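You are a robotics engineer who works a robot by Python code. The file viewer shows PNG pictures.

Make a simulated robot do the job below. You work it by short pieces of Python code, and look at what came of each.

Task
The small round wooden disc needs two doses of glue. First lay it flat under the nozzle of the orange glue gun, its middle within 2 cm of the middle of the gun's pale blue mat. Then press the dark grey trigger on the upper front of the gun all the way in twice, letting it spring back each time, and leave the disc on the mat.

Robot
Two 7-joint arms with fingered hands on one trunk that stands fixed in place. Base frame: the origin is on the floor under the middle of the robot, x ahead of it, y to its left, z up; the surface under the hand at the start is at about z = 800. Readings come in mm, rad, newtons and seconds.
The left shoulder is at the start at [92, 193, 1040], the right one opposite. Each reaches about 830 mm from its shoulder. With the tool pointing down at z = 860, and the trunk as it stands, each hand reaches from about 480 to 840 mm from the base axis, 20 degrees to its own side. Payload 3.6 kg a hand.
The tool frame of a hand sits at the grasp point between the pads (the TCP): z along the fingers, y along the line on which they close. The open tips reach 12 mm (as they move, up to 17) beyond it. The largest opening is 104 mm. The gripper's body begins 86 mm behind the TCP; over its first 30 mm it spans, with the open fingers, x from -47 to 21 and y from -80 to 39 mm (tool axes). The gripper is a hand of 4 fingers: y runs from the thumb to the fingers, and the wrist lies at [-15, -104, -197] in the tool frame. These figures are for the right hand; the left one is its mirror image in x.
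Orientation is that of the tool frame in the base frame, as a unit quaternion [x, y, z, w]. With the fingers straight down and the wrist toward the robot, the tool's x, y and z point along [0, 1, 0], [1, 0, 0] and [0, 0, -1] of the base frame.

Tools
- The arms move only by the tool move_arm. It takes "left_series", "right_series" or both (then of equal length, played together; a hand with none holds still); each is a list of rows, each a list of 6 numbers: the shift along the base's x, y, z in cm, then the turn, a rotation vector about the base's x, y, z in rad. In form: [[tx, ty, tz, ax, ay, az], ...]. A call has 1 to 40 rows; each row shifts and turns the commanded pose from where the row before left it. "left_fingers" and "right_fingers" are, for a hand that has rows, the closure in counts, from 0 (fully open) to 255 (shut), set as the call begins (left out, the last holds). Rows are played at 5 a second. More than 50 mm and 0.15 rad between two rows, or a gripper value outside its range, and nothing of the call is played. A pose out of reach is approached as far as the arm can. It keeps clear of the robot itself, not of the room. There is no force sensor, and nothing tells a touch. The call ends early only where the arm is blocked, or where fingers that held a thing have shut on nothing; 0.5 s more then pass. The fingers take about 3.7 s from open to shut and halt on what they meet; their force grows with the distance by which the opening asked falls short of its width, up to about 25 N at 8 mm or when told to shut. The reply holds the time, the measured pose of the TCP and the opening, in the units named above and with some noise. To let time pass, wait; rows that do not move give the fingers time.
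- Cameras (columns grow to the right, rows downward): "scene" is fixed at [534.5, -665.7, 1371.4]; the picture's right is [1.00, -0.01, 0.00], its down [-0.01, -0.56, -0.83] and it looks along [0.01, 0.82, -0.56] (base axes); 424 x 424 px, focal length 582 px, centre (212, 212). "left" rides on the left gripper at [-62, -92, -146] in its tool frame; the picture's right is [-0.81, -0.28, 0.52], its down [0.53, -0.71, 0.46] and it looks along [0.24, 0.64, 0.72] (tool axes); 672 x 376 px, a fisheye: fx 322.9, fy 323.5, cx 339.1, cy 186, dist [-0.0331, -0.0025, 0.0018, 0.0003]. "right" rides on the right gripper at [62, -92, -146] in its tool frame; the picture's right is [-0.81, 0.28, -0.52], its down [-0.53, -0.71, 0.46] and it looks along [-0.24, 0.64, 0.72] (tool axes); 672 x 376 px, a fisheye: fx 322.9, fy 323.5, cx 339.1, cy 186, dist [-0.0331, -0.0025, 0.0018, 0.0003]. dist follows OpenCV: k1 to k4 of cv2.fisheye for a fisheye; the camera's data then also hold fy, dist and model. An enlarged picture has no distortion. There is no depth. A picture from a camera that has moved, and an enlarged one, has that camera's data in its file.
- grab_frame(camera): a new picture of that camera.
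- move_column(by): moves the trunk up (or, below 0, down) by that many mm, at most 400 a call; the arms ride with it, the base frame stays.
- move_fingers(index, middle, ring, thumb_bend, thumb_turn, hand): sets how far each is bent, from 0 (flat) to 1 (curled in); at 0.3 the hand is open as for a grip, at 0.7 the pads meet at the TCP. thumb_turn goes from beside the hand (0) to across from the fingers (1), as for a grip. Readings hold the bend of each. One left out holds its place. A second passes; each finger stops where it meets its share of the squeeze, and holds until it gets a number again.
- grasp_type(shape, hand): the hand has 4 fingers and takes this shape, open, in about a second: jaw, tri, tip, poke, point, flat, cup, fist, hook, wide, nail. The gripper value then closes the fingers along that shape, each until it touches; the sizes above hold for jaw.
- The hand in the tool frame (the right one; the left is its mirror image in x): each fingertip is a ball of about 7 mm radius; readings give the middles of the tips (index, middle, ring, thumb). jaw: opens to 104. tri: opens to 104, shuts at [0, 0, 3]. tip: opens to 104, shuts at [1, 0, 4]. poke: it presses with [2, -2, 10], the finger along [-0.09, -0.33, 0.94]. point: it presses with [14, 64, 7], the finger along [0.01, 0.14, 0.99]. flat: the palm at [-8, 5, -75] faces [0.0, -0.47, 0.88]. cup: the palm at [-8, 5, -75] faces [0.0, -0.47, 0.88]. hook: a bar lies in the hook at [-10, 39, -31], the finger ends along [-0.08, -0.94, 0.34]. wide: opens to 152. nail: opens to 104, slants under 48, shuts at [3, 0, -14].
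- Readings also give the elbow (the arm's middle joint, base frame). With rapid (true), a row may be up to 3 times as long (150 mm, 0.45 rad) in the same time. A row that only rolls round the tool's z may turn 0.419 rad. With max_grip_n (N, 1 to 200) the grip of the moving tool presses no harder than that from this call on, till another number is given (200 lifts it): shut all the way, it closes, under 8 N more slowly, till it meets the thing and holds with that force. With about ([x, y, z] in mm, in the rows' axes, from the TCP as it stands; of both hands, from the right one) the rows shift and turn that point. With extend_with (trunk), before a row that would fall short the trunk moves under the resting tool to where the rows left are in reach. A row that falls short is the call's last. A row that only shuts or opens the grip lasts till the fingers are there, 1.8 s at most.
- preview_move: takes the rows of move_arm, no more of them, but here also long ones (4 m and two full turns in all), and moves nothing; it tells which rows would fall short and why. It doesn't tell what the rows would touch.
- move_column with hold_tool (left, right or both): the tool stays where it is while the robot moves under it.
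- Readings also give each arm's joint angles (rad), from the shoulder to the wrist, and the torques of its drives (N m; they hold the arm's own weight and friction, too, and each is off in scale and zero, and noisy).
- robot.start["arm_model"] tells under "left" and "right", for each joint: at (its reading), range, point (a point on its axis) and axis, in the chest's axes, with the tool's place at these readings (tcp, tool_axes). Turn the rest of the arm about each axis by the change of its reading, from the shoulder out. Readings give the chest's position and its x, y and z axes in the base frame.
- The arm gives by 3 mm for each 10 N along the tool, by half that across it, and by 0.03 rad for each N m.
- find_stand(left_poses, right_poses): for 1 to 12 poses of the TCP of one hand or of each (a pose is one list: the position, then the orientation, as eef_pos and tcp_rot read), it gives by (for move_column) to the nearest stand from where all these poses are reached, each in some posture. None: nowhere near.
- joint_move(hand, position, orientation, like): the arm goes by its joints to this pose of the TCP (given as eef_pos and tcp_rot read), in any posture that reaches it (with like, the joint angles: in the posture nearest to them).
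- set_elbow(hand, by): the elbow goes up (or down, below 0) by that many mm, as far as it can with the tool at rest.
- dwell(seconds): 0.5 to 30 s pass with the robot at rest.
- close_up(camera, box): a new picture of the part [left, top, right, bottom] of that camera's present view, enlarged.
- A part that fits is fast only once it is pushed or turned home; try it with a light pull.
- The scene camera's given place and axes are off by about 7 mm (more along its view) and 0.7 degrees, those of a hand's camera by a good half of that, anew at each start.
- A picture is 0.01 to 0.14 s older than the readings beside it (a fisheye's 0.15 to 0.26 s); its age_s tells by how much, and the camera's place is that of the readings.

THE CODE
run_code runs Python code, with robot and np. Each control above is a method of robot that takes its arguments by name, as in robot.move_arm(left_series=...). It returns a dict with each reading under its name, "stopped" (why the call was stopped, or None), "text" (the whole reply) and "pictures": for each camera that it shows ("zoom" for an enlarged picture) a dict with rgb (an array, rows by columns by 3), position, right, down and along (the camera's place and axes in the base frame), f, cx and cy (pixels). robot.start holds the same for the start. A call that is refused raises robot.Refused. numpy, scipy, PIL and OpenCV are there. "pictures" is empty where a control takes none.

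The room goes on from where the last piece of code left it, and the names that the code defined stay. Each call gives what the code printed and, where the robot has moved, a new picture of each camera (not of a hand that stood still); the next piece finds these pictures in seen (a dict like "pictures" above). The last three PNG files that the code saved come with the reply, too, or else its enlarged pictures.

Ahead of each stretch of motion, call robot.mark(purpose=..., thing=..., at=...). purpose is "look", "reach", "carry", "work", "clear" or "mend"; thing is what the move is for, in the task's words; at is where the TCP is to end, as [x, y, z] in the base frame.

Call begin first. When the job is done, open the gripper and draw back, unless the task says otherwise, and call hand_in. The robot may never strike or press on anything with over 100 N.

Request:
begin()

```text
The code runs in /workdir/runs/start0.
clock: 0.0
left_eef_pos: [505.9, 124.9, 994.9]
left_tcp_rot: [0.707, 0.707, 0.0, 0.0]
left_grip_width: 103.9
left_shape: jaw
left_bend: [0.3, 0.3, 0.3, 0.3, 0.97]
left_fingertips: [[-5.8, 58.6, 2.8], [11.6, 59.2, 4.4], [28.3, 60.1, -0.3], [-0.3, -58.9, 2.2]]
left_joint angles: [2.037, 0.653, -0.817, 2.105, 1.096, -2.011, 1.103]
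left_joint torques: [13.1, 1.02, 5.63, -0.89, -0.81, 0.31, -0.13]
left_elbow: [349.6, 365.3, 1019.6]
right_eef_pos: [426.4, -279.1, 983.3]
right_tcp_rot: [0.707, 0.707, -0.001, 0.001]
right_grip_width: 103.8
right_shape: jaw
right_bend: [0.3, 0.3, 0.3, 0.3, 0.97]
right_fingertips: [[5.4, 58.0, 3.5], [-11.2, 58.7, 4.2], [-27.6, 58.8, -0.4], [-0.3, -59.2, 2.3]]
right_joint angles: [0.784, 1.957, 0.225, 2.342, 1.623, -1.129, 0.895]
right_joint torques: [5.91, 9.87, 4.94, -3.39, -0.48, 0.36, -0.03]
right_elbow: [96.6, -478.9, 1165.2]
trunk travel left (down, up): [-268.0, 268.0]
chest position: [76.6, 0.5, 1050.9]
chest axes: [[0.8106, 0.0, -0.5856], [0.0, 1.0, 0.0], [0.5856, 0.0, 0.8106]]
at 0 s; pictures: scene, right, left
```

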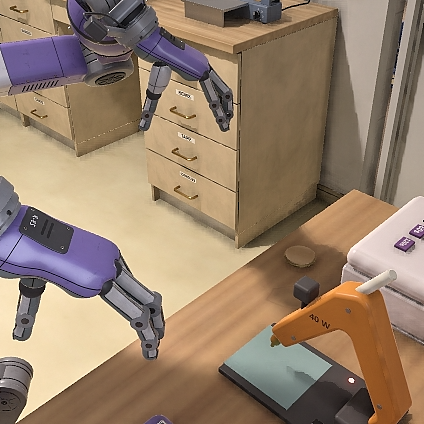

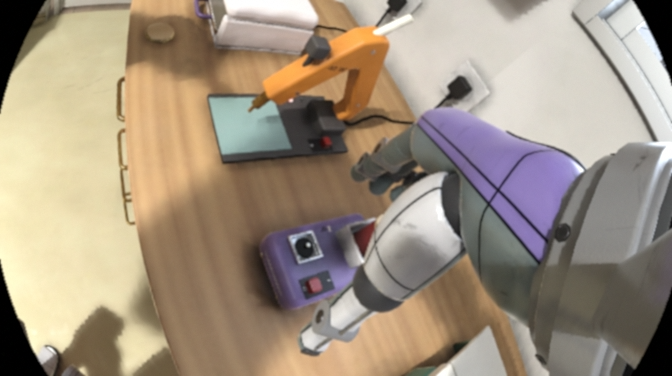

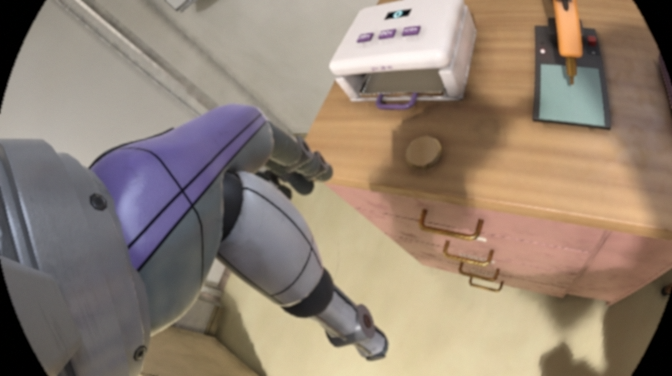

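```python
from PIL import Image
import cv2
S=robot.start
print(S.keys())
for k,p in S['pictures'].items():
    print(k,{a:b for a,b in p.items() if a!='rgb'})
print(S['arm_model'])
z1=robot.close_up(camera='scene',box=[200,220,424,424])
print(z1['text'])
p=z1['pictures']['zoom'];print({a:b for a,b in p.items() if a!='rgb'},p['rgb'].shape)
z2=robot.close_up(camera='right',box=[190,0,420,180])
z3=robot.close_up(camera='left',box=[500,0,640,140])
```

```text
dict_keys(['stopped', 'text', 'clock', 'left_eef_pos', 'left_tcp_rot', 'left_grip_width', 'left_shape', 'left_bend', 'left_fingertips', 'left_joint angles', 'left_joint torques', 'left_elbow', 'right_eef_pos', 'right_tcp_rot', 'right_grip_width', 'right_shape', 'right_bend', 'right_fingertips', 'right_joint angles', 'right_joint torques', 'right_elbow', 'trunk travel left (down, up)', 'chest position', 'chest axes', 'pictures', 'arm_model'])
scene {'position': array([ 534.5, -665.7, 1371.4]), 'right': array([ 0.9999, -0.0137,  0.    ]), 'down': array([-0.0077, -0.5649, -0.8251]), 'along': array([ 0.0113,  0.825 , -0.565 ]), 'f': 582.5, 'cx': 212.0, 'cy': 212.0, 'age_s': 0.027}
right {'position': array([ 334.5, -215.9, 1129.5]), 'right': array([ 0.2748, -0.8108,  0.5169]), 'down': array([-0.714 , -0.5321, -0.455 ]), 'along': array([ 0.644 , -0.2441, -0.7251]), 'f': 322.9, 'cx': 339.1, 'cy': 186.0, 'fy': 323.5, 'dist': array([-0.0331, -0.0025,  0.0018,  0.0003]), 'model': 'fisheye', 'age_s': 0.161}
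left {'position': array([ 414.2,   63. , 1141.5]), 'right': array([-0.2735, -0.8111, -0.517 ]), 'down': array([-0.7143,  0.5312, -0.4556]), 'along': array([ 0.6442,  0.2447, -0.7247]), 'f': 322.9, 'cx': 339.1, 'cy': 186.0, 'fy': 323.5, 'dist': array([-0.0331, -0.0025,  0.0018,  0.0003]), 'model': 'fisheye', 'age_s': 0.216}
{'left': {'at': [2.03645, 0.65223, -0.81699, 2.10504, 1.09519, -2.0101, 1.10287], 'range': [[-1.15192, 2.96706], [-0.40143, 2.56563], [-2.56563, 2.56563], [0.03491, 2.51327], [-2.86234, 2.86234], [-2.00713, 2.00713], [-3.00197, 3.00197]], 'point': [[20.0, 124.6, 0.0], [20.0, 192.6, 0.0], [86.5, 249.4, 33.4], [244.1, 365.1, 135.0], [236.9, 297.3, 203.5], [180.9, 139.1, 304.5], [233.5, 139.1, 288.2]], 'axis': [[0.0, -1.0, 0.0], [-0.449, 0.0, 0.8935], [-0.7101, -0.607, -0.3568], [0.6986, -0.5439, -0.4649], [0.2858, 0.8077, -0.5156], [-0.2633, -0.4512, -0.8527], [-0.9555, -0.0001, 0.2951]], 'slides': [False, False, False, False, False, False, False], 'tcp': [381.1, 124.1, 205.7], 'tool_axes': [[-0.0001, 1.0, -0.0002], [0.8107, 0.0002, 0.5855], [0.5855, -0.0001, -0.8107]]}, 'right': {'at': [0.78383, 1.95582, 0.22567, 2.34171, 1.62333, -1.12923, 0.89605], 'range': [[-1.15192, 2.96706], [-0.40143, 2.56563], [-2.56563, 2.56563], [0.03491, 2.51327], [-2.86234, 2.86234], [-2.00713, 2.00713], [-3.00197, 3.00197]], 'point': [[20.0, -124.6, 0.0], [20.0, -192.6, 0.0], [-4.8, -279.4, 24.9], [-46.9, -479.3, 107.4], [11.6, -431.9, 168.0], [124.2, -293.7, 249.0], [176.8, -293.7, 232.7]], 'axis': [[0.0, -1.0, 0.0], [-0.7083, 0.0, -0.7059], [-0.2652, -0.9268, 0.266], [-0.7961, 0.3661, 0.4818], [0.5749, 0.706, 0.4135], [0.2304, -0.6246, 0.7461], [0.9555, 0.0001, -0.295]], 'slides': [False, False, False, False, False, False, False], 'tcp': [324.4, -278.7, 150.2], 'tool_axes':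 [[-0.0001, 1.0, 0.0], [0.8106, 0.0001, 0.5856], [0.5856, 0.0, -0.8106]]}}
1.89 times; it has an f, cx and cy of its own
{'position': array([ 534.5, -665.7, 1371.4]), 'right': array([ 0.9999, -0.0137,  0.    ]), 'down': array([-0.0077, -0.5649, -0.8251]), 'along': array([ 0.0113,  0.825 , -0.565 ]), 'f': 1102.5, 'cx': 22.7, 'cy': 22.7, 'age_s': 0.027} (424, 424, 3)
at 0 s; pictures: 002_zoom.png, 003_zoom.png, 004_zoom.png
```

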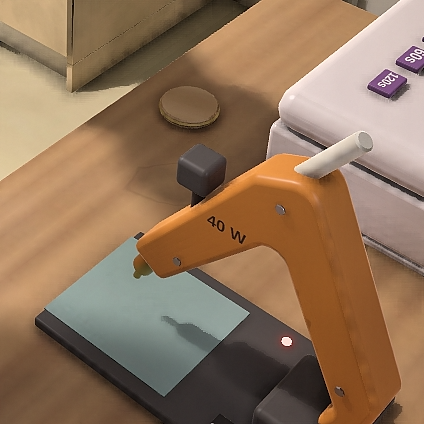

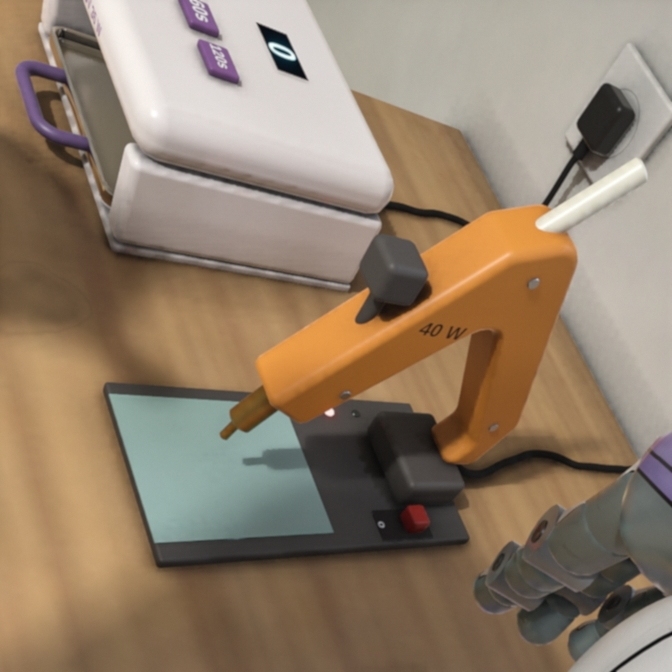

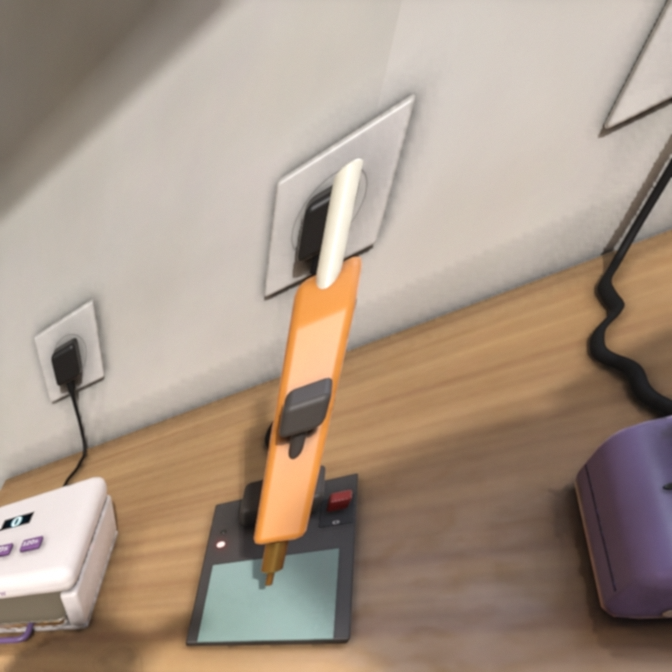

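```python
def cam(p): return {a:b for a,b in p.items() if a!='rgb'}
def ray(p,u,v):
    if p.get('model')=='fisheye':
        K=np.array([[p['f'],0,p['cx']],[0,p['fy'],p['cy']],[0,0,1.]])
        x,y=cv2.fisheye.undistortPoints(np.array([[[u,v]]],float),K,np.array(p['dist'],float))[0,0]
    else:
        x=(u-p['cx'])/p['f'];y=(v-p['cy'])/p.get('fy',p['f'])
    d=x*np.array(p['right'])+y*np.array(p['down'])+np.array(p['along'])
    return np.array(p['position'],float),d/np.linalg.norm(d)
def onz(p,u,v,z):
    o,d=ray(p,u,v);return o+d*(z-o[2])/d[2]
def tri(*obs):
    A=np.zeros((3,3));b=np.zeros(3);rs=[]
    for p,u,v in obs:
        o,d=ray(p,u,v);M=np.eye(3)-np.outer(d,d);A+=M;b+=M@o;rs.append((o,M))
    x=np.linalg.solve(A,b)
    return x.round(1),[round(float(np.linalg.norm(M@(x-o))),1) for o,M in rs]
def proj(p,X):
    d=np.array(X,float)-p['position'];c=np.array([d@p['right'],d@p['down'],d@p['along']])
    if p.get('model')=='fisheye':
        K=np.array([[p['f'],0,p['cx']],[0,p['fy'],p['cy']],[0,0,1.]])
        return cv2.fisheye.projectPoints(c.reshape(1,1,3),np.zeros(3),np.zeros(3),K,np.array(p['dist'],float))[0][0,0]
    return np.array([p['cx']+p['f']*c[0]/c[2],p['cy']+p.get('fy',p['f'])*c[1]/c[2]])
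Z1,Z2,Z3=[z['pictures']['zoom'] for z in (z1,z2,z3)]
for Z in (Z2,Z3): print(cam(Z))
print('mat near-left',tri((Z1,134,237),(Z2,108,393),(Z3,198,640)))
print('mat near-right',tri((Z1,46,308),(Z2,155,542),(Z3,334,640)))
print('mat far-right',tri((Z1,164,396),(Z2,332,532),(Z3,339,548)))
print('mat far-left',tri((Z1,249,314),(Z3,213,565)))
print('nozzle',tri((Z1,136,277),(Z2,223,437),(Z3,269,584)))
print('lamp',tri((Z1,287,341),(Z2,329,412),(Z3,221,544)))
print('stick end',tri((Z1,365,141),(Z2,642,169),(Z3,353,163)))
z4=robot.close_up(camera='scene',box=[265,222,335,292])
z5=robot.close_up(camera='right',box=[125,0,195,65])
z6=robot.close_up(camera='left',box=[385,115,460,190])
```

```text
{'position': array([ 334.5, -215.9, 1129.5]), 'right': array([ 0.2748, -0.8108,  0.5169]), 'down': array([-0.714 , -0.5321, -0.455 ]), 'along': array([ 0.644 , -0.2441, -0.7251]), 'f': 763.5, 'cx': 446.7, 'cy': 621.4, 'age_s': 0.161}
{'position': array([ 414.2,   63. , 1141.5]), 'right': array([-0.2735, -0.8111, -0.517 ]), 'down': array([-0.7143,  0.5312, -0.4556]), 'along': array([ 0.6442,  0.2447, -0.7247]), 'f': 338.3, 'cx': -53.6, 'cy': 725.3, 'age_s': 0.216}
mat near-left (array([ 624. , -105.9,  804.2]), [3.0, 2.5, 2.0])
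mat near-right (array([ 559. , -169.8,  803.3]), [2.4, 3.5, 2.2])
mat far-right (array([ 629.5, -240.7,  805.2]), [3.2, 1.8, 2.6])
mat far-left (array([ 693.2, -175.3,  803.5]), [3.3, 3.3])
nozzle (array([ 619., -167.,  830.]), [4.0, 2.7, 3.0])
lamp (array([ 713.1, -200.6,  805. ]), [3.1, 2.8, 3.2])
stick end (array([ 708.9, -258.7, 1023.2]), [3.1, 2.0, 4.0])
at 0 s; pictures: 005_zoom.png, 006_zoom.png, 007_zoom.png
```

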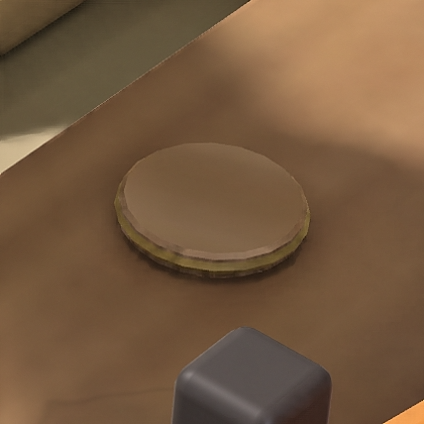

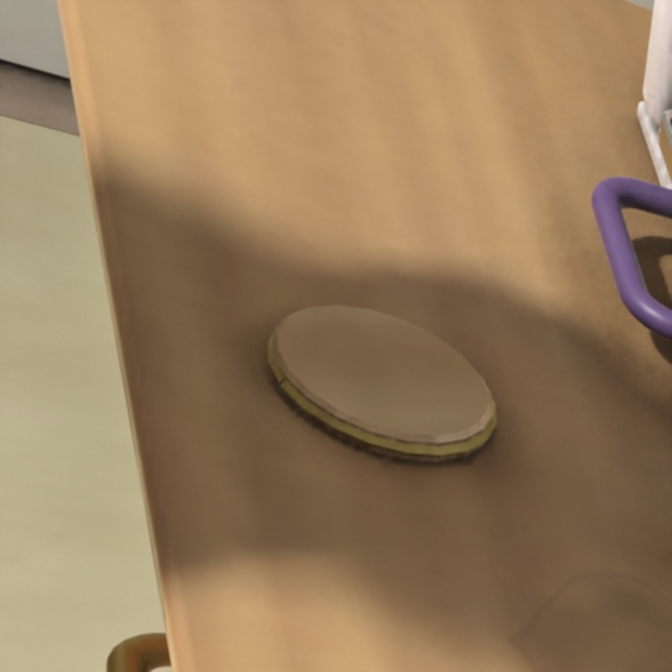

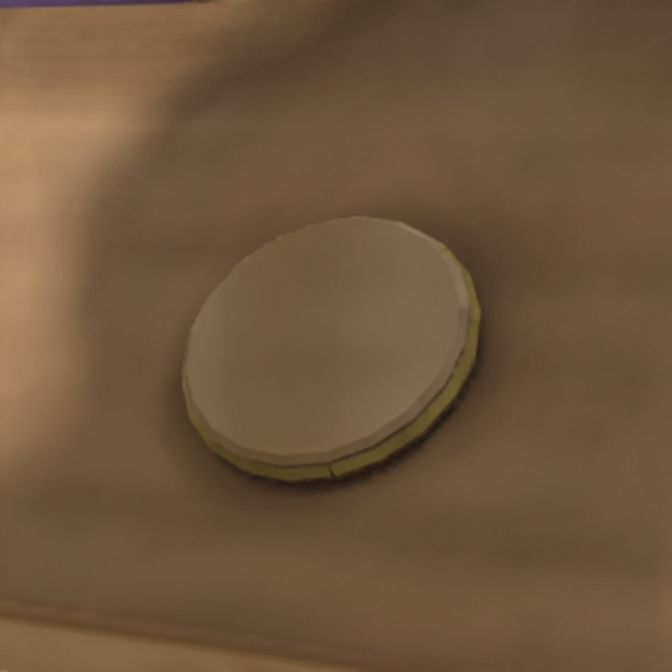

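```python
Z4,Z5,Z6=[z['pictures']['zoom'] for z in (z4,z5,z6)]
print('disc top',tri((Z4,213,199),(Z5,384,373),(Z6,325,339)))
print('disc top LR',tri((Z5,384,373),(Z6,325,339)))
print('seam',tri((Z5,282,382),(Z6,331,470)))
for zz in (805,808):
  for Z,pts in ((Z4,[(118,200),(307,210),(200,143),(215,258),(150,238),(280,247),(280,170),(140,160)]),(Z5,[(272,340),(495,410),(335,305),(430,443),(330,410),(430,335)]),(Z6,[(184,365),(469,310),(360,216),(290,465),(420,412),(232,268),(215,435),(440,245)])):
    P=np.array([onz(Z,u,v,zz) for u,v in pts])[:,:2]
    A=np.c_[2*P,np.ones(len(P))];s=np.linalg.lstsq(A,(P**2).sum(1),rcond=None)[0]
    print(zz,s[:2].round(1),np.sqrt(s[2]+s[0]**2+s[1]**2).round(1))
z7=robot.close_up(camera='scene',box=[260,268,345,353])
z8=robot.close_up(camera='right',box=[280,15,350,85])
z9=robot.close_up(camera='right',box=[225,70,295,140])
```

```text
disc top (array([685.4,  46.7, 802.1]), [3.4, 4.5, 3.1])
disc top LR (array([692.8,  48.8, 796.3]), [2.5, 2.5])
seam (array([671.1,  59.9, 793.3]), [2.5, 2.5])
805 [680.9  41.1] 23.7
805 [687.3  41.9] 23.9
805 [683.5  50.1] 24.0
808 [680.1  37.4] 23.5
808 [684.   39.5] 23.7
808 [681.1  50.2] 23.8
at 0 s; pictures: 008_zoom.png, 009_zoom.png, 010_zoom.png
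```

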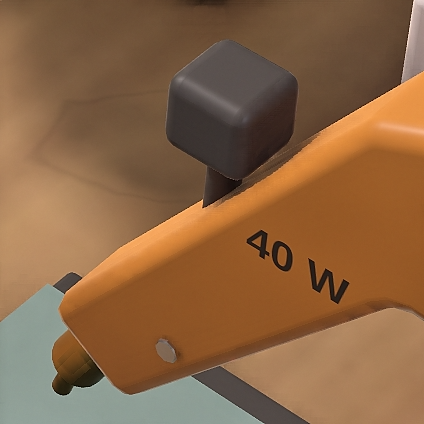

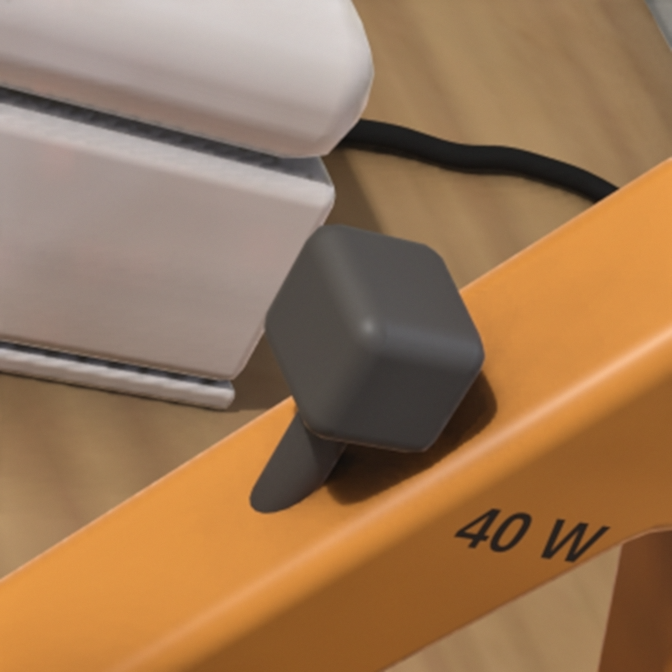

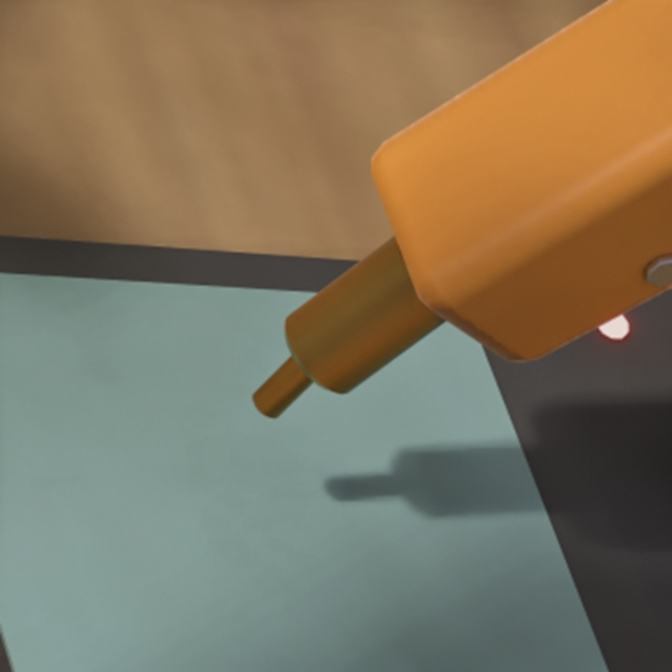

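```python
Z7,Z8,Z9=[z['pictures']['zoom'] for z in (z7,z8,z9)]
def zoom(c,box): return robot.close_up(camera=c,box=box)['pictures']['zoom']
Z10=zoom('left',[530,0,610,70])
Z11=zoom('left',[528,50,618,135])
Z12=zoom('right',[200,75,305,170])
print(cam(Z10))
```

```text
{'position': array([ 414.2,   63. , 1141.5]), 'right': array([-0.2735, -0.8111, -0.517 ]), 'down': array([-0.7143,  0.5312, -0.4556]), 'along': array([ 0.6442,  0.2447, -0.7247]), 'f': 915.5, 'cx': -663.5, 'cy': 994.8, 'age_s': 0.216}
at 0 s; pictures: 011_zoom.png, 012_zoom.png, 013_zoom.png
```

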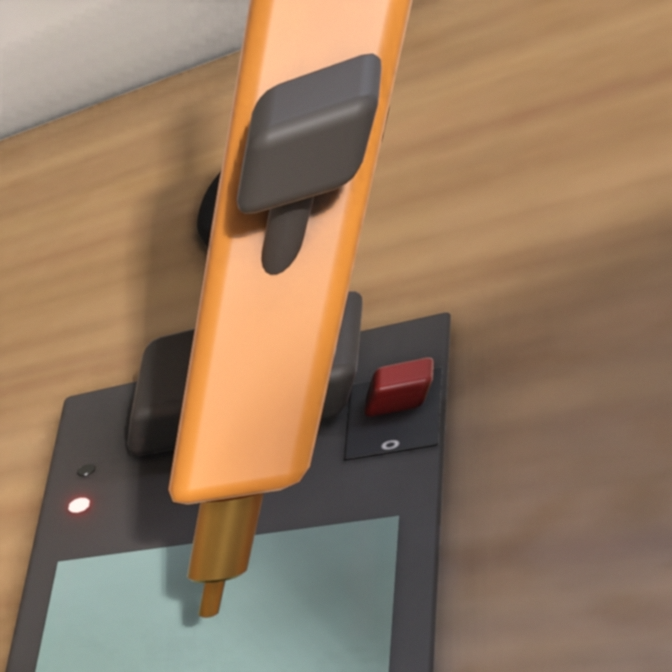

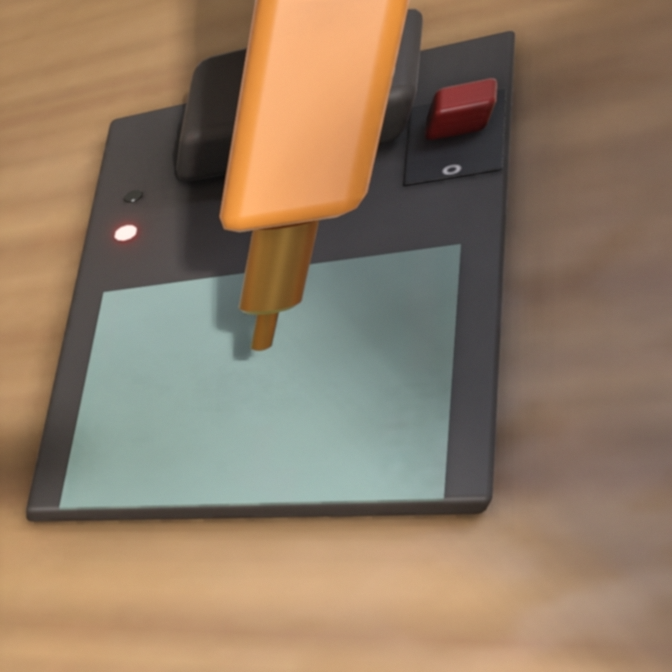

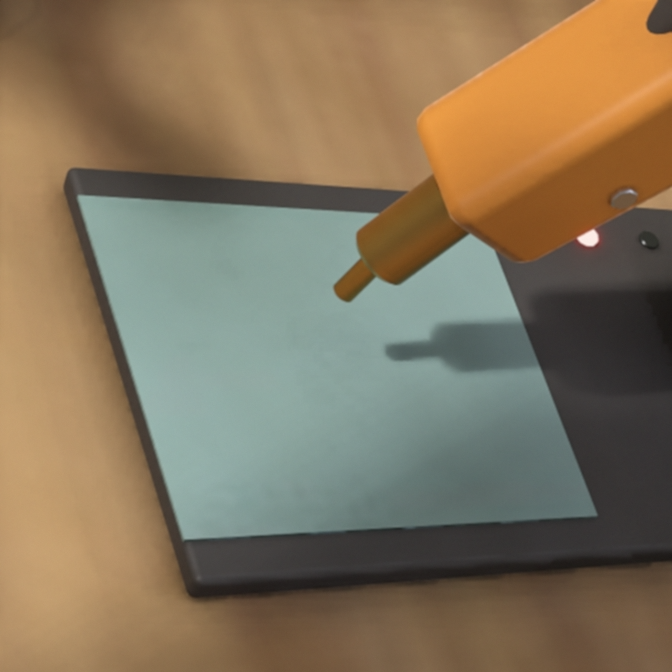

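```python
from scipy.spatial.transform import Rotation as Rot
def tips(r,h):
    R=Rot.from_quat(r[h+'_tcp_rot']);return R.apply(np.array(r[h+'_fingertips']))+np.array(r[h+'_eef_pos'])
def draw(Z,pts,name,rad=None,scale=1):
    im=np.ascontiguousarray(Z['rgb']).copy()
    if scale!=1: im=cv2.resize(im,None,fx=scale,fy=scale,interpolation=cv2.INTER_CUBIC)
    for X in pts:
        u,v=proj(Z,X)*scale
        if abs(u)>1e4 or abs(v)>1e4: continue
        r=2 if rad is None else int(round(scale*rad*Z['f']/((np.array(X)-Z['position'])@Z['along'])))
        cv2.circle(im,(int(round(u)),int(round(v))),max(r,1),(0,255,0),1)
    Image.fromarray(im).save(name)
Z13=zoom('scene',[212,305,342,424])
Z14=zoom('scene',[125,50,245,150])
Z15=zoom('scene',[0,250,175,380])
draw(Z13,[],'a.png',scale=2)
draw(Z14,tips(S,'left'),'b.png',7,2)
draw(Z15,tips(S,'right'),'c.png',7,2)
```

```text
at 0 s; pictures: a.png, b.png, c.png
```

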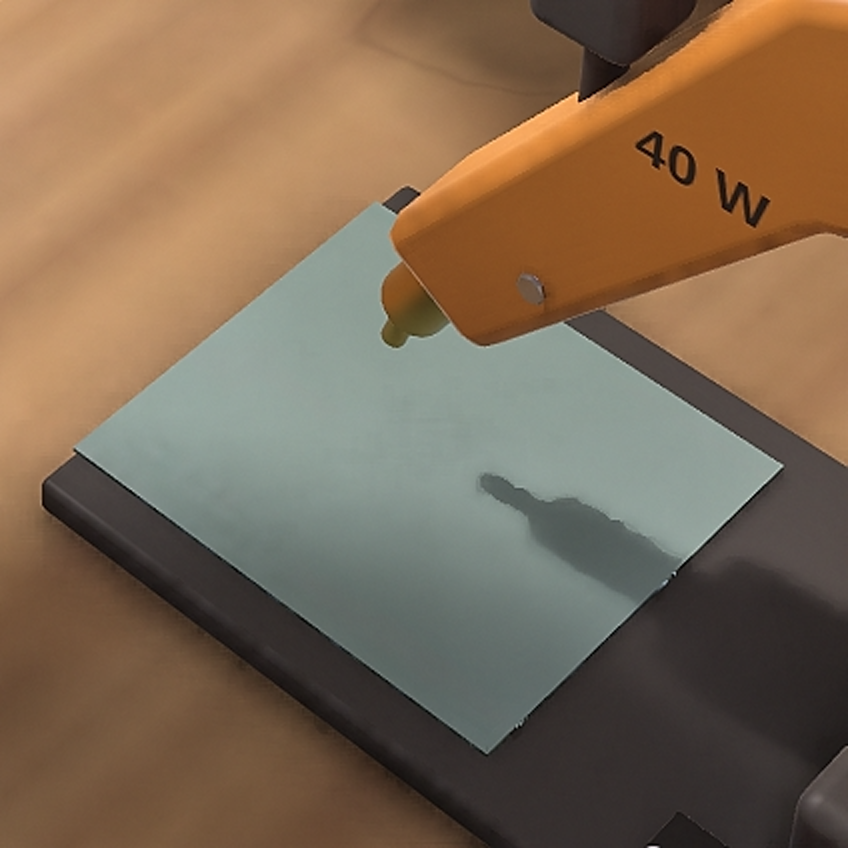

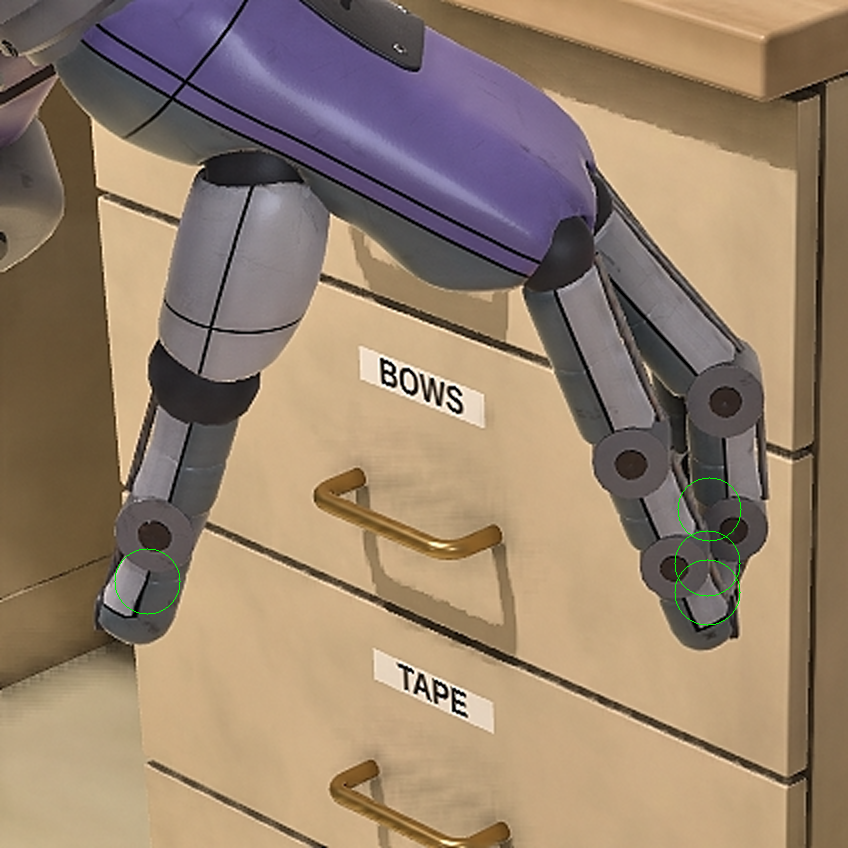

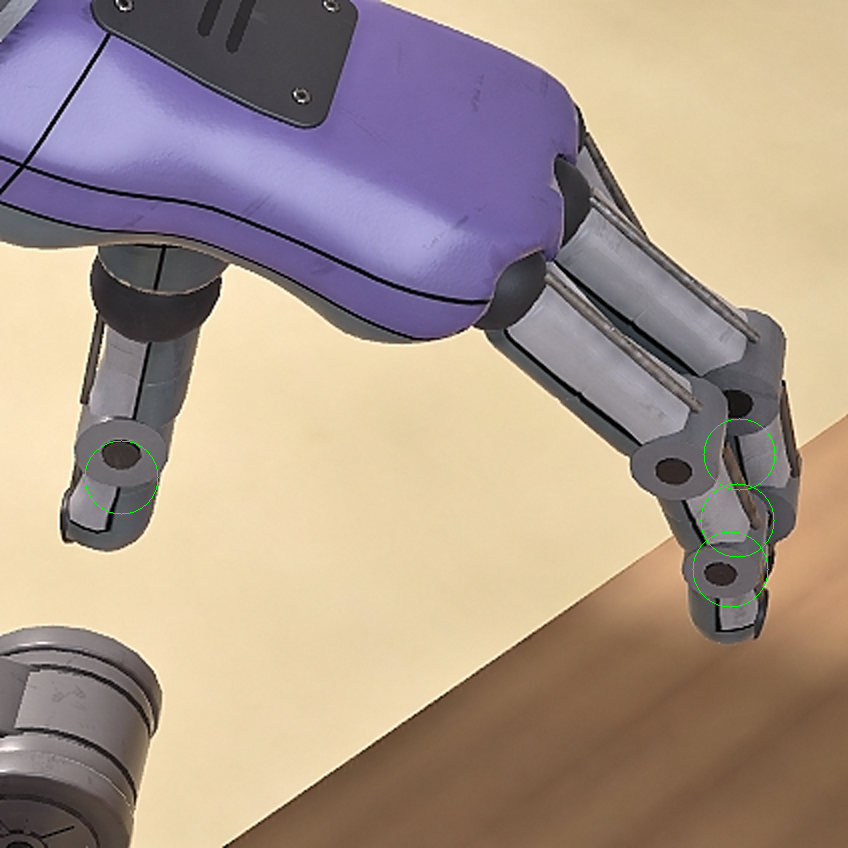

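```python
Z16=zoom('left',[270,130,420,376])
Z17=zoom('right',[270,130,420,376])
draw(Z16,tips(S,'left'),'a.png',7,1)
draw(Z17,tips(S,'right'),'b.png',7,1)
Z18=zoom('left',[320,0,500,200])
draw(Z18,[],'c.png')
```

```text
at 0 s; pictures: a.png, b.png, c.png
```

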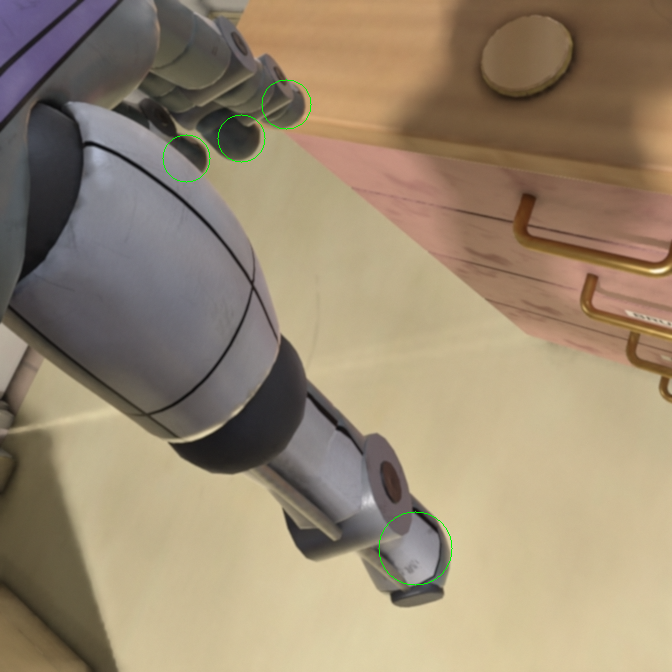

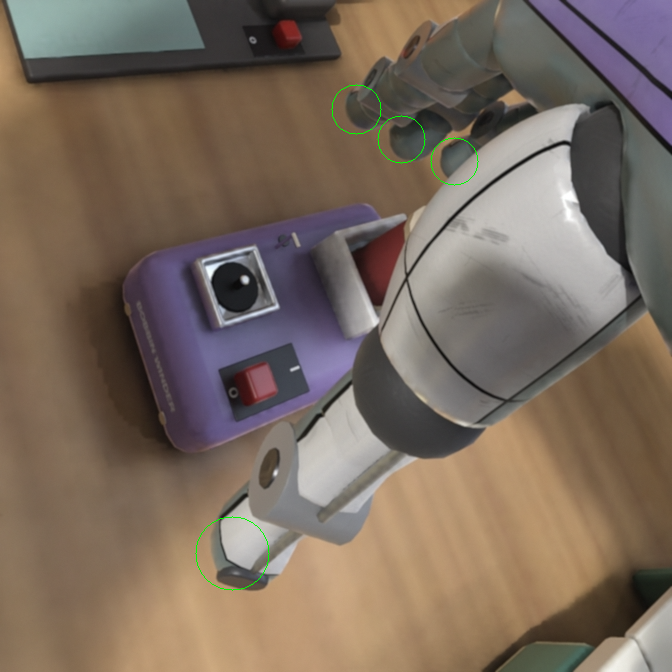

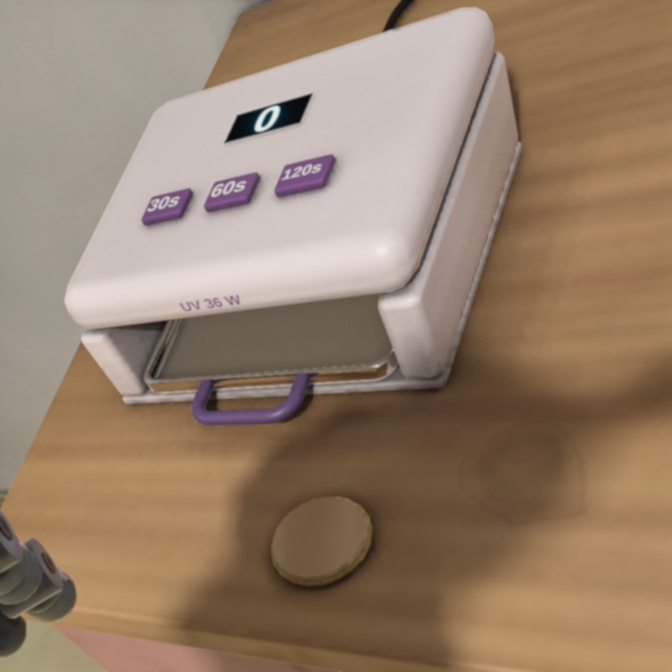

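```python
from scipy.optimize import least_squares
def corr(p,e):
    q=dict(p);B=np.array([p['right'],p['down'],p['along']],float).T
    q['position']=np.array(p['position'],float)+B@e[:3]
    B2=B@Rot.from_rotvec(e[3:]).as_matrix()
    q['right'],q['down'],q['along']=B2.T
    return q
s,r_,l='scene','right','left'
F={
'NL':[(s,Z13,189.5,101),(r_,Z12,78,195),(l,Z11,60,507)],
'NR':[(s,Z13,37,225.5),(r_,Z12,184,540),(l,Z11,444,497)],
'FR':[(s,Z13,243.5,376.5),(r_,Z12,597,516),(l,Z11,461,244)],
'FL':[(s,Z13,391.5,232.5),(l,Z11,104,292)],
'noz':[(s,Z7,62,387),(r_,Z9,265,407),(l,Z11,262,346)],
'lamp':[(s,Z1,287,341),(r_,Z12,588,237),(l,Z11,125.5,232.5)],
'lamp2':[(r_,Z12,648,240),(l,Z11,133,197)],
'0':[(r_,Z2,381,524),(l,Z11,451,170)],
'screw':[(s,Z7,167,350),(r_,Z12,625,198)],
'screw2':[(s,Z1,281,210),(r_,Z2,534,283)],
'screw3':[(s,Z1,340,392),(r_,Z2,494,428)],
'disc':[(s,Z4,213,199),(r_,Z5,384,373),(l,Z6,325,339)],
'seam':[(r_,Z5,282,382),(l,Z6,331,470)],
'120':[(s,Z1,387,80),(r_,Z2,220,58),(l,Z18,303,170)],
'disp':[(r_,Z2,282,51),(l,Z18,267,119)],
'stem':[(r_,Z8,258,510),(l,Z10,274,274)],
'stick':[(s,Z1,365,141),(r_,Z2,642,169),(l,Z3,353,163)],
}
tl,tr=tips(S,'left'),tips(S,'right')
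KN=[(s,Z14,67.5,305,tl[3]),(s,Z14,351.5,308.5,tl[0]),(s,Z15,56.5,256.5,tr[3]),(s,Z15,362,303,tr[2]),
(l,Z16,282,105,tl[0]),(l,Z16,236,138,tl[1]),(l,Z16,412,555,tl[3]),(r_,Z17,370,106,tr[0]),(r_,Z17,413,136,tr[1]),(r_,Z17,248,548,tr[3])]
def ba(F,KN):
    names=list(F);ci={s:0,r_:1,l:2}
    x0=np.r_[np.zeros(18),np.concatenate([tri(*[(p,u,v) for c,p,u,v in F[n]])[0] for n in names])]
    def res(x):
        E=x[:18].reshape(3,6);P=dict(zip(names,x[18:].reshape(-1,3)));o=[]
        o+=list(E[0]/[4,4,7,.008,.008,.008])+list(E[1]/[2.4,2.4,4,.0045,.0045,.0045])+list(E[2]/[2.4,2.4,4,.0045,.0045,.0045])
        for n in names:
            for c,p,u,v in F[n]:
                a,d=ray(corr(p,E[ci[c]]),u,v);o+=list(np.cross(P[n]-a,d)/(1.2 if n in('stick','120') else 0.5))
        for c,p,u,v,X in KN:
            a,d=ray(corr(p,E[ci[c]]),u,v);o+=list(np.cross(X-a,d)/1.2)
        zs=np.array([P[n][2] for n in('NL','NR','FR','FL')]);o+=list((zs-zs.mean())/.2)
        return np.array(o)
    sol=least_squares(res,x0,x_scale=np.r_[np.tile([1,1,1,.002,.002,.002],3),np.ones(len(x0)-18)])
    E=sol.x[:18].reshape(3,6);P=dict(zip(names,sol.x[18:].reshape(-1,3)))
    sd=np.sqrt(np.diag(np.linalg.inv(sol.jac.T@sol.jac)))[18:].reshape(-1,3)
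    print('cost',sol.cost);print(E.round(4))
    for n,e in zip(names,sd): print(n,P[n].round(1),e.round(1))
    return {k:E[i] for k,i in ci.items()},P
np.set_printoptions(suppress=True,linewidth=150)
E,P=ba(F,KN)
C=lambda c,p:corr(p,E[c])
mat=np.mean([P[n] for n in('NL','NR','FR','FL')],0);print('mat',mat)
back=(P['FL']+P['FR']-P['NL']-P['NR'])/2;print(back,np.linalg.norm(back),np.degrees(np.arctan2(back[1],back[0])),np.linalg.norm(P['NL']-P['NR']))
print('trig centre',tri((C(s,Z7),232,109),(C(r_,Z8),374,338),(C(l,Z10),309,134)))
print('trig top',tri((C(s,Z7),233,78),(C(r_,Z8),402,288),(C(l,Z10),318,97)))
```

```text
cost 10.615384179207352
[[ 2.506  -3.1299  3.8609  0.003  -0.0021  0.0068]
 [-2.8663  0.7392 -4.0048  0.0033 -0.0048 -0.0035]
 [ 0.8283 -0.1923 -0.6016  0.0019  0.0021  0.0067]]
NL [ 619.7 -102.7  807.9] [1.  0.8 1.2]
NR [ 555.5 -166.5  807.9] [0.9 0.7 1.2]
FR [ 625.8 -237.   807.9] [1.1 0.8 1.2]
FL [ 689.8 -173.5  807.9] [1.2 0.9 1.2]
noz [ 615.6 -163.1  833.4] [1.  0.7 1.2]
lamp [ 709.  -197.1  807.9] [1.3 0.9 1.4]
lamp2 [ 722.6 -210.7  807.7] [1.7 1.  1.6]
0 [ 651.8 -258.3  808.9] [1.5 1.  1.6]
screw [ 632.2 -202.7  887.7] [1.  0.8 1.1]
screw2 [ 674.7 -245.4  969.3] [1.2 0.8 1. ]
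screw3 [ 711.6 -282.1  868.9] [1.4 0.9 1.3]
disc [681.2  48.1 806.3] [1.2 1.  1.4]
seam [659.6  58.8 803.5] [1.4 1.  1.7]
120 [802.9 -39.8 895. ] [1.8 1.2 1.6]
disp [871.  -50.  889.9] [2.3 1.  1.6]
stem [ 643.4 -190.   916.8] [1.2 0.8 1.2]
stick [ 706.1 -255.7 1024.3] [1.5 1.2 1.2]
mat [ 622.67973798 -169.92058718  807.91116254]
[ 70.20413365 -70.63382448   0.05222234] 99.58795242915383 -45.17480652692952 90.5389644566077
trig centre (array([ 643.4, -191.6,  949.5]), [0.2, 0.2, 0.2])
trig top (array([ 643. , -191.3,  957.9]), [0.2, 0.3, 0.3])
at 0 s; pictures: none, as the robot has not moved
```

```python
bv=back/np.linalg.norm(back);bv[2]=0;lv=np.array([-bv[1],bv[0],0]);up=np.array([0,0,1.])
def G(X): d=np.array(X)-mat;return np.array([d@bv,d@lv,X[2]]).round(1)
def W(b,l_,z): X=mat+b*bv+l_*lv;X[2]=z;return X
for n in('noz','screw','screw2','stem','stick','disc'):print(n,G(P[n]))
x,e=tri((C(r_,Z9),374,158),(C(l,Z11),222,222));print('barrel front top left',G(x),e)
x,e=tri((C(s,Z7),62,310),(C(r_,Z9),425,298),(C(l,Z11),358,205));print('barrel front top right',G(x),e)
x,e=tri((C(s,Z7),130,392),(C(r_,Z9),525,359));print('barrel front low right',G(x),e)
x,e=tri((C(r_,Z2),28,72),(C(l,Z18),201,414));print('handle',x,G(x),e)
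x,e=tri((C(r_,Z2),48,130),(C(l,Z18),288,412));print('handle',x,G(x),e)
print('lamp corner',G(onz(C(l,Z18),443,386,802)))
R0=Rot.from_quat([0.7071068,0.7071068,0,0])
def ori(yaw,tilt,pitch=0):
    # tilt>0 leans the top of the left hand toward its ring side
    return Rot.from_euler('z',yaw,degrees=True)*Rot.from_euler('x',-tilt,degrees=True)*Rot.from_euler('y',-pitch,degrees=True)*R0
print(ori(45,20).as_matrix().round(2))
def row(p0,Ra,p1,Rb): return list((np.array(p1)-p0)/10)+list((Rb*Ra.inv()).as_rotvec())
p0=np.array(S['left_eef_pos']);Rs=Rot.from_quat(S['left_tcp_rot'])
way=[(p0,Rs),([681,48,860],ori(30,20)),([681,48,810],ori(30,20)),(W(-90,0,830),ori(45,20)),(W(-5,0,818),ori(45,20)),(W(-70,0,850),ori(45,20)),(W(-20,0,990),ori(0,0)),(W(29,0,950),ori(0,0))]
rows=[row(np.array(a[0],float),a[1],b[0],b[1]) for a,b in zip(way,way[1:])]
print(robot.preview_move(left_series=rows)['text'])
Za=zoom('scene',[30,0,180,110]);Zb=zoom('scene',[0,300,50,350]);Zc=zoom('right',[285,290,375,370])
```

```text
noz [ -9.9  -0.2 833.4]
screw [ 29.9 -16.3 887.7]
screw2 [ 90.2 -16.3 969.3]
stem [ 28.8   0.5 916.8]
stick [ 119.6   -1.3 1024.3]
disc [-113.4  195.2  806.3]
barrel front top left [ -0.8  14.2 873.9] [0.8, 0.8]
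barrel front top right [ -2.6 -13.2 874.8] [0.3, 0.2, 0.3]
barrel front low right [ 18.6 -12.8 862.6] [0.2, 0.2]
handle [797.2  62.2 813.8] [-41.6 287.4 813.8] [0.1, 0.1]
handle [757.5  24.2 815.6] [-42.6 232.5 815.6] [1.4, 1.4]
lamp corner [-20.8 160.8 802. ]
[[-0.66  0.71  0.24]
 [ 0.66  0.71 -0.24]
 [-0.34 -0.   -0.94]]
left hand would fall short: row 7 (row 7: the arm would meet the robot's body; short by 4.0 mm and 0.0 rad; the last pose is in reach with the trunk moved by 100.0 mm; with extend_with the robot looks for a place from which the rows are in reach)
left fingertips at the last pose, as now bent (base frame): [[701.0, -197.0, 947.0], [702.0, -180.0, 946.0], [703.0, -163.0, 950.0], [584.0, -191.0, 948.0]]
at 0 s; pictures: scene, 021_zoom.png, 022_zoom.png, 023_zoom.png
```

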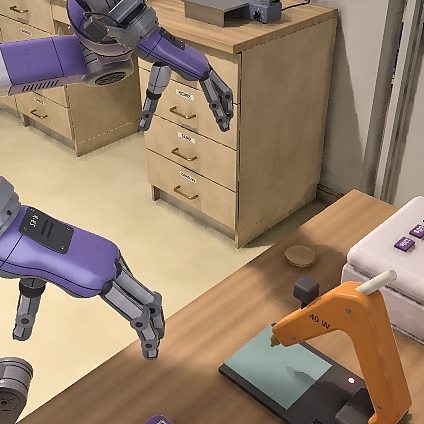

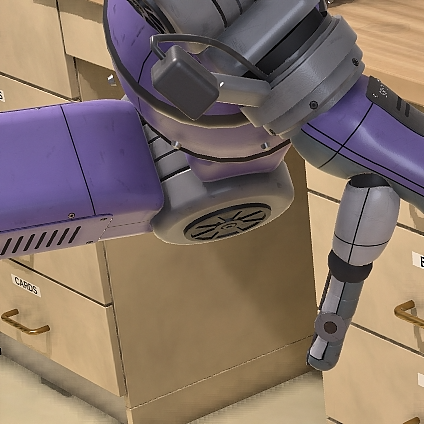

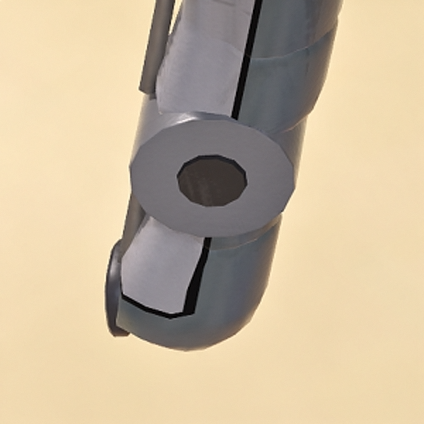

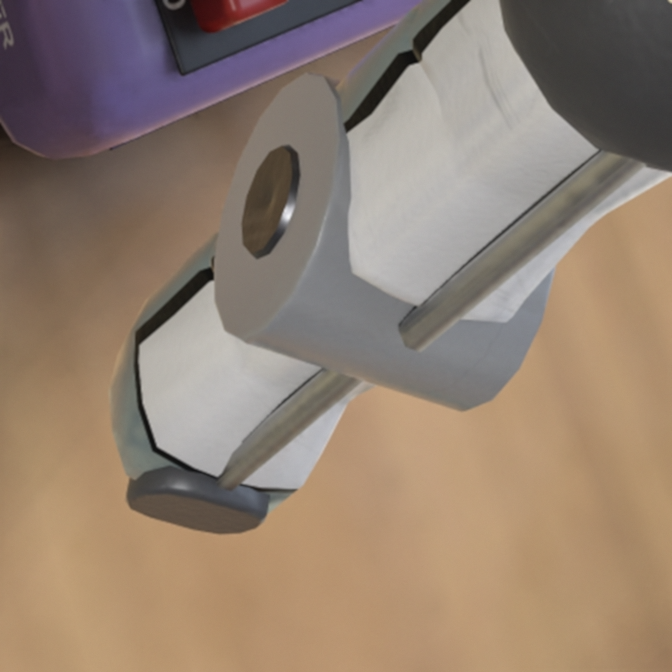

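```python
robot.mark(purpose='reach',thing='small round wooden disc',at=[681,48,811])
r=robot.grasp_type(shape='tip',hand='left')
print(r['text'])
```

```text
clock: 0.9
left_eef_pos: [505.9, 124.9, 994.9]
left_tcp_rot: [0.707, 0.707, 0.0, 0.0]
left_grip_width: 103.3
left_shape: tip
left_bend: [0.31, 0.9, 0.93, 0.3, 0.97]
left_fingertips: [[-0.6, 57.7, 3.2], [9.4, -2.9, -42.6], [25.4, -8.2, -50.9], [-0.3, -58.9, 2.2]]
left_joint angles: [2.037, 0.653, -0.817, 2.105, 1.094, -2.011, 1.103]
left_joint torques: [13.39, 0.85, 5.63, -0.67, -0.77, 0.32, -0.14]
left_elbow: [349.6, 365.3, 1019.6]
right_eef_pos: [426.4, -279.0, 983.3]
right_tcp_rot: [0.707, 0.707, -0.001, 0.001]
right_grip_width: 103.8
right_shape: jaw
right_bend: [0.3, 0.3, 0.3, 0.3, 0.97]
right_fingertips: [[5.4, 58.0, 3.5], [-11.2, 58.7, 4.2], [-27.6, 58.8, -0.4], [-0.3, -59.2, 2.3]]
right_joint angles: [0.784, 1.957, 0.225, 2.342, 1.623, -1.129, 0.895]
right_joint torques: [5.94, 10.07, 5.01, -3.24, -0.46, 0.34, -0.02]
right_elbow: [96.6, -478.9, 1165.2]
trunk travel left (down, up): [-268.0, 268.0]
chest position: [76.6, 0.5, 1050.9]
chest axes: [[0.8106, 0.0, -0.5856], [0.0, 1.0, 0.0], [0.5856, 0.0, 0.8106]]
at 1 s; pictures: scene
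```

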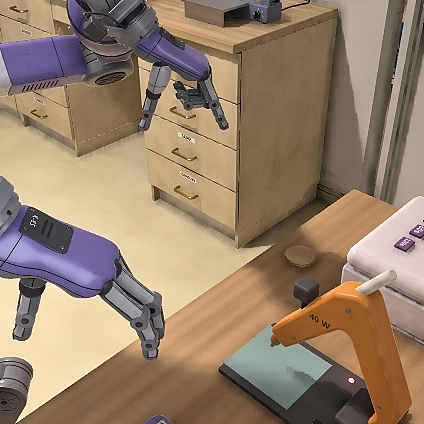

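```python
from scipy.spatial.transform import Slerp
from scipy.interpolate import PchipInterpolator
CMD={'left':(np.array(S['left_eef_pos'],float),R0),'right':(np.array(S['right_eef_pos'],float),R0)}
def plan(h,way,n):
    pts=[CMD[h][0]]+[np.array(w[0],float) for w in way];rs=Rot.concatenate([CMD[h][1]]+[w[1] for w in way])
    d=[np.linalg.norm(pts[i+1]-pts[i])+100*(rs[i+1]*rs[i].inv()).magnitude()+1e-3 for i in range(len(way))]
    t=np.r_[0,np.cumsum(d)];t/=t[-1]
    u=np.linspace(0,1,n+1);u=np.clip(0.25*u+0.75*(3*u**2-2*u**3),0,1)
    Pp=PchipInterpolator(t,np.array(pts))(u);Rr=Slerp(t,rs)(u)
    return [[float(x) for x in row(Pp[i],Rr[i],Pp[i+1],Rr[i+1])] for i in range(n)],(pts[-1],rs[len(way)])
def show(r,h='left'):
    print('t',r['clock'],'stopped',r['stopped'])
    for k in('eef_pos','tcp_rot','grip_width','bend','fingertips','joint angles','joint torques','elbow'):print(' ',k,r[h+'_'+k])
    print('  tips',tips(r,h).round(1).tolist(),'chest',r['chest position'])
def go(h,way,n,fingers=None,**kw):
    rows,end=plan(h,way,n)
    a={h+'_series':rows}
    if fingers is not None:a[h+'_fingers']=fingers
    r=robot.move_arm(**a,**kw)
    CMD[h]=end
    show(r,h)
    if r['stopped']:print(r['text'])
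    return r
Rg=ori(35,17)
way=[([678,50,850],Rg)]
rows,_=plan('left',way,11)
pv=robot.preview_move(left_series=rows)['text'];print(pv)
if 'short' not in pv or 'no row' in pv.lower():
    r=go('left',way,11,fingers=88)
```

```text
every row is in reach
left fingertips at the last pose, as now bent (base frame): [[726.0, 81.0, 848.0], [663.0, 65.0, 889.0], [649.0, 77.0, 893.0], [630.0, 15.0, 849.0]]
t 3.6 stopped None
  eef_pos [676.5, 48.9, 852.1]
  tcp_rot [0.457, 0.877, -0.069, 0.13]
  grip_width 67.6
  bend [0.44, 0.93, 0.95, 0.43, 1.0]
  fingertips [[-0.9, 41.1, 3.6], [8.8, -2.9, -46.2], [24.3, -7.4, -54.5], [0.0, -43.2, 2.7]]
  joint angles [1.923, 0.361, -1.183, 1.496, 0.618, -1.592, 1.658]
  joint torques [16.33, 0.74, 6.44, 1.92, -0.99, 0.25, -0.1]
  elbow [386.4, 276.1, 973.1]
  tips [[711.3, 70.9, 848.8], [661.7, 65.2, 893.7], [648.1, 76.8, 897.2], [641.5, 23.5, 849.6]] chest [76.0, -0.1, 1052.4]
at 4 s; pictures: scene, left
```

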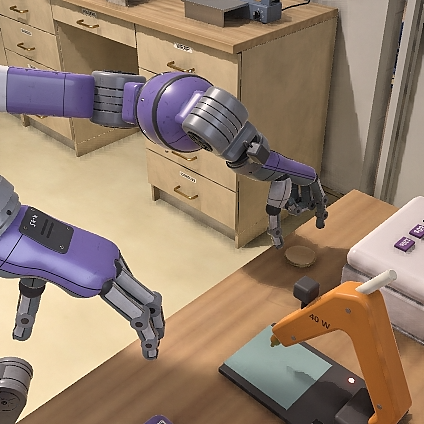

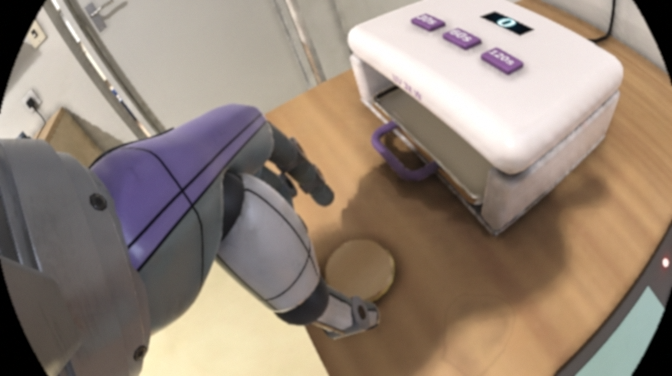

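```python
Zl=zoom('left',[280,170,440,340]);Zs=zoom('scene',[258,200,338,280])
def ring(c,rad,n=24): return [np.array(c)+rad*np.array([np.cos(a),np.sin(a),0]) for a in np.linspace(0,2*np.pi,n,endpoint=False)]
def draw2(Z,pts,balls,name,scale=1):
    im=np.ascontiguousarray(Z['rgb']).copy()
    if scale!=1: im=cv2.resize(im,None,fx=scale,fy=scale,interpolation=cv2.INTER_CUBIC)
    for X in pts:
        u,v=proj(Z,X)*scale;cv2.circle(im,(int(round(u)),int(round(v))),2,(255,0,0),-1)
    for X in balls:
        u,v=proj(Z,X)*scale;rr=int(round(scale*7*Z['f']/((np.array(X)-Z['position'])@Z['along'])))
        cv2.circle(im,(int(round(u)),int(round(v))),rr,(0,255,0),1)
    Image.fromarray(im).save(name)
T=tips(r,'left')
draw2(C(l,Zl),ring(P['disc'],23.5)+[P['disc']],T[[0,3]],'a.png')
draw2(C(s,Zs),ring(P['disc'],23.5)+[P['disc']],T[[0,3]],'b.png',2)
print(cam(Zl))
print(Rg.as_quat(),(Rot.from_quat(r['left_tcp_rot'])*Rg.inv()).as_rotvec())
print(robot.grab_frame(camera='left').keys())
```

```text
{'position': array([ 612.9,  -16.7, 1008.4]), 'right': array([ 0.3039, -0.9168, -0.2592]), 'down': array([-0.8002, -0.0979, -0.5917]), 'along': array([ 0.5171,  0.3872, -0.7633]), 'f': 1130.9, 'cx': 249.2, 'cy': 57.9, 'age_s': 0.199}
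[ 0.4566767   0.87726778 -0.06825079  0.13110855] [-0.00025384  0.00251539 -0.0011598 ]
dict_keys(['stopped', 'text', 'taken', 'pictures'])
at 4 s; pictures: a.png, b.png
```

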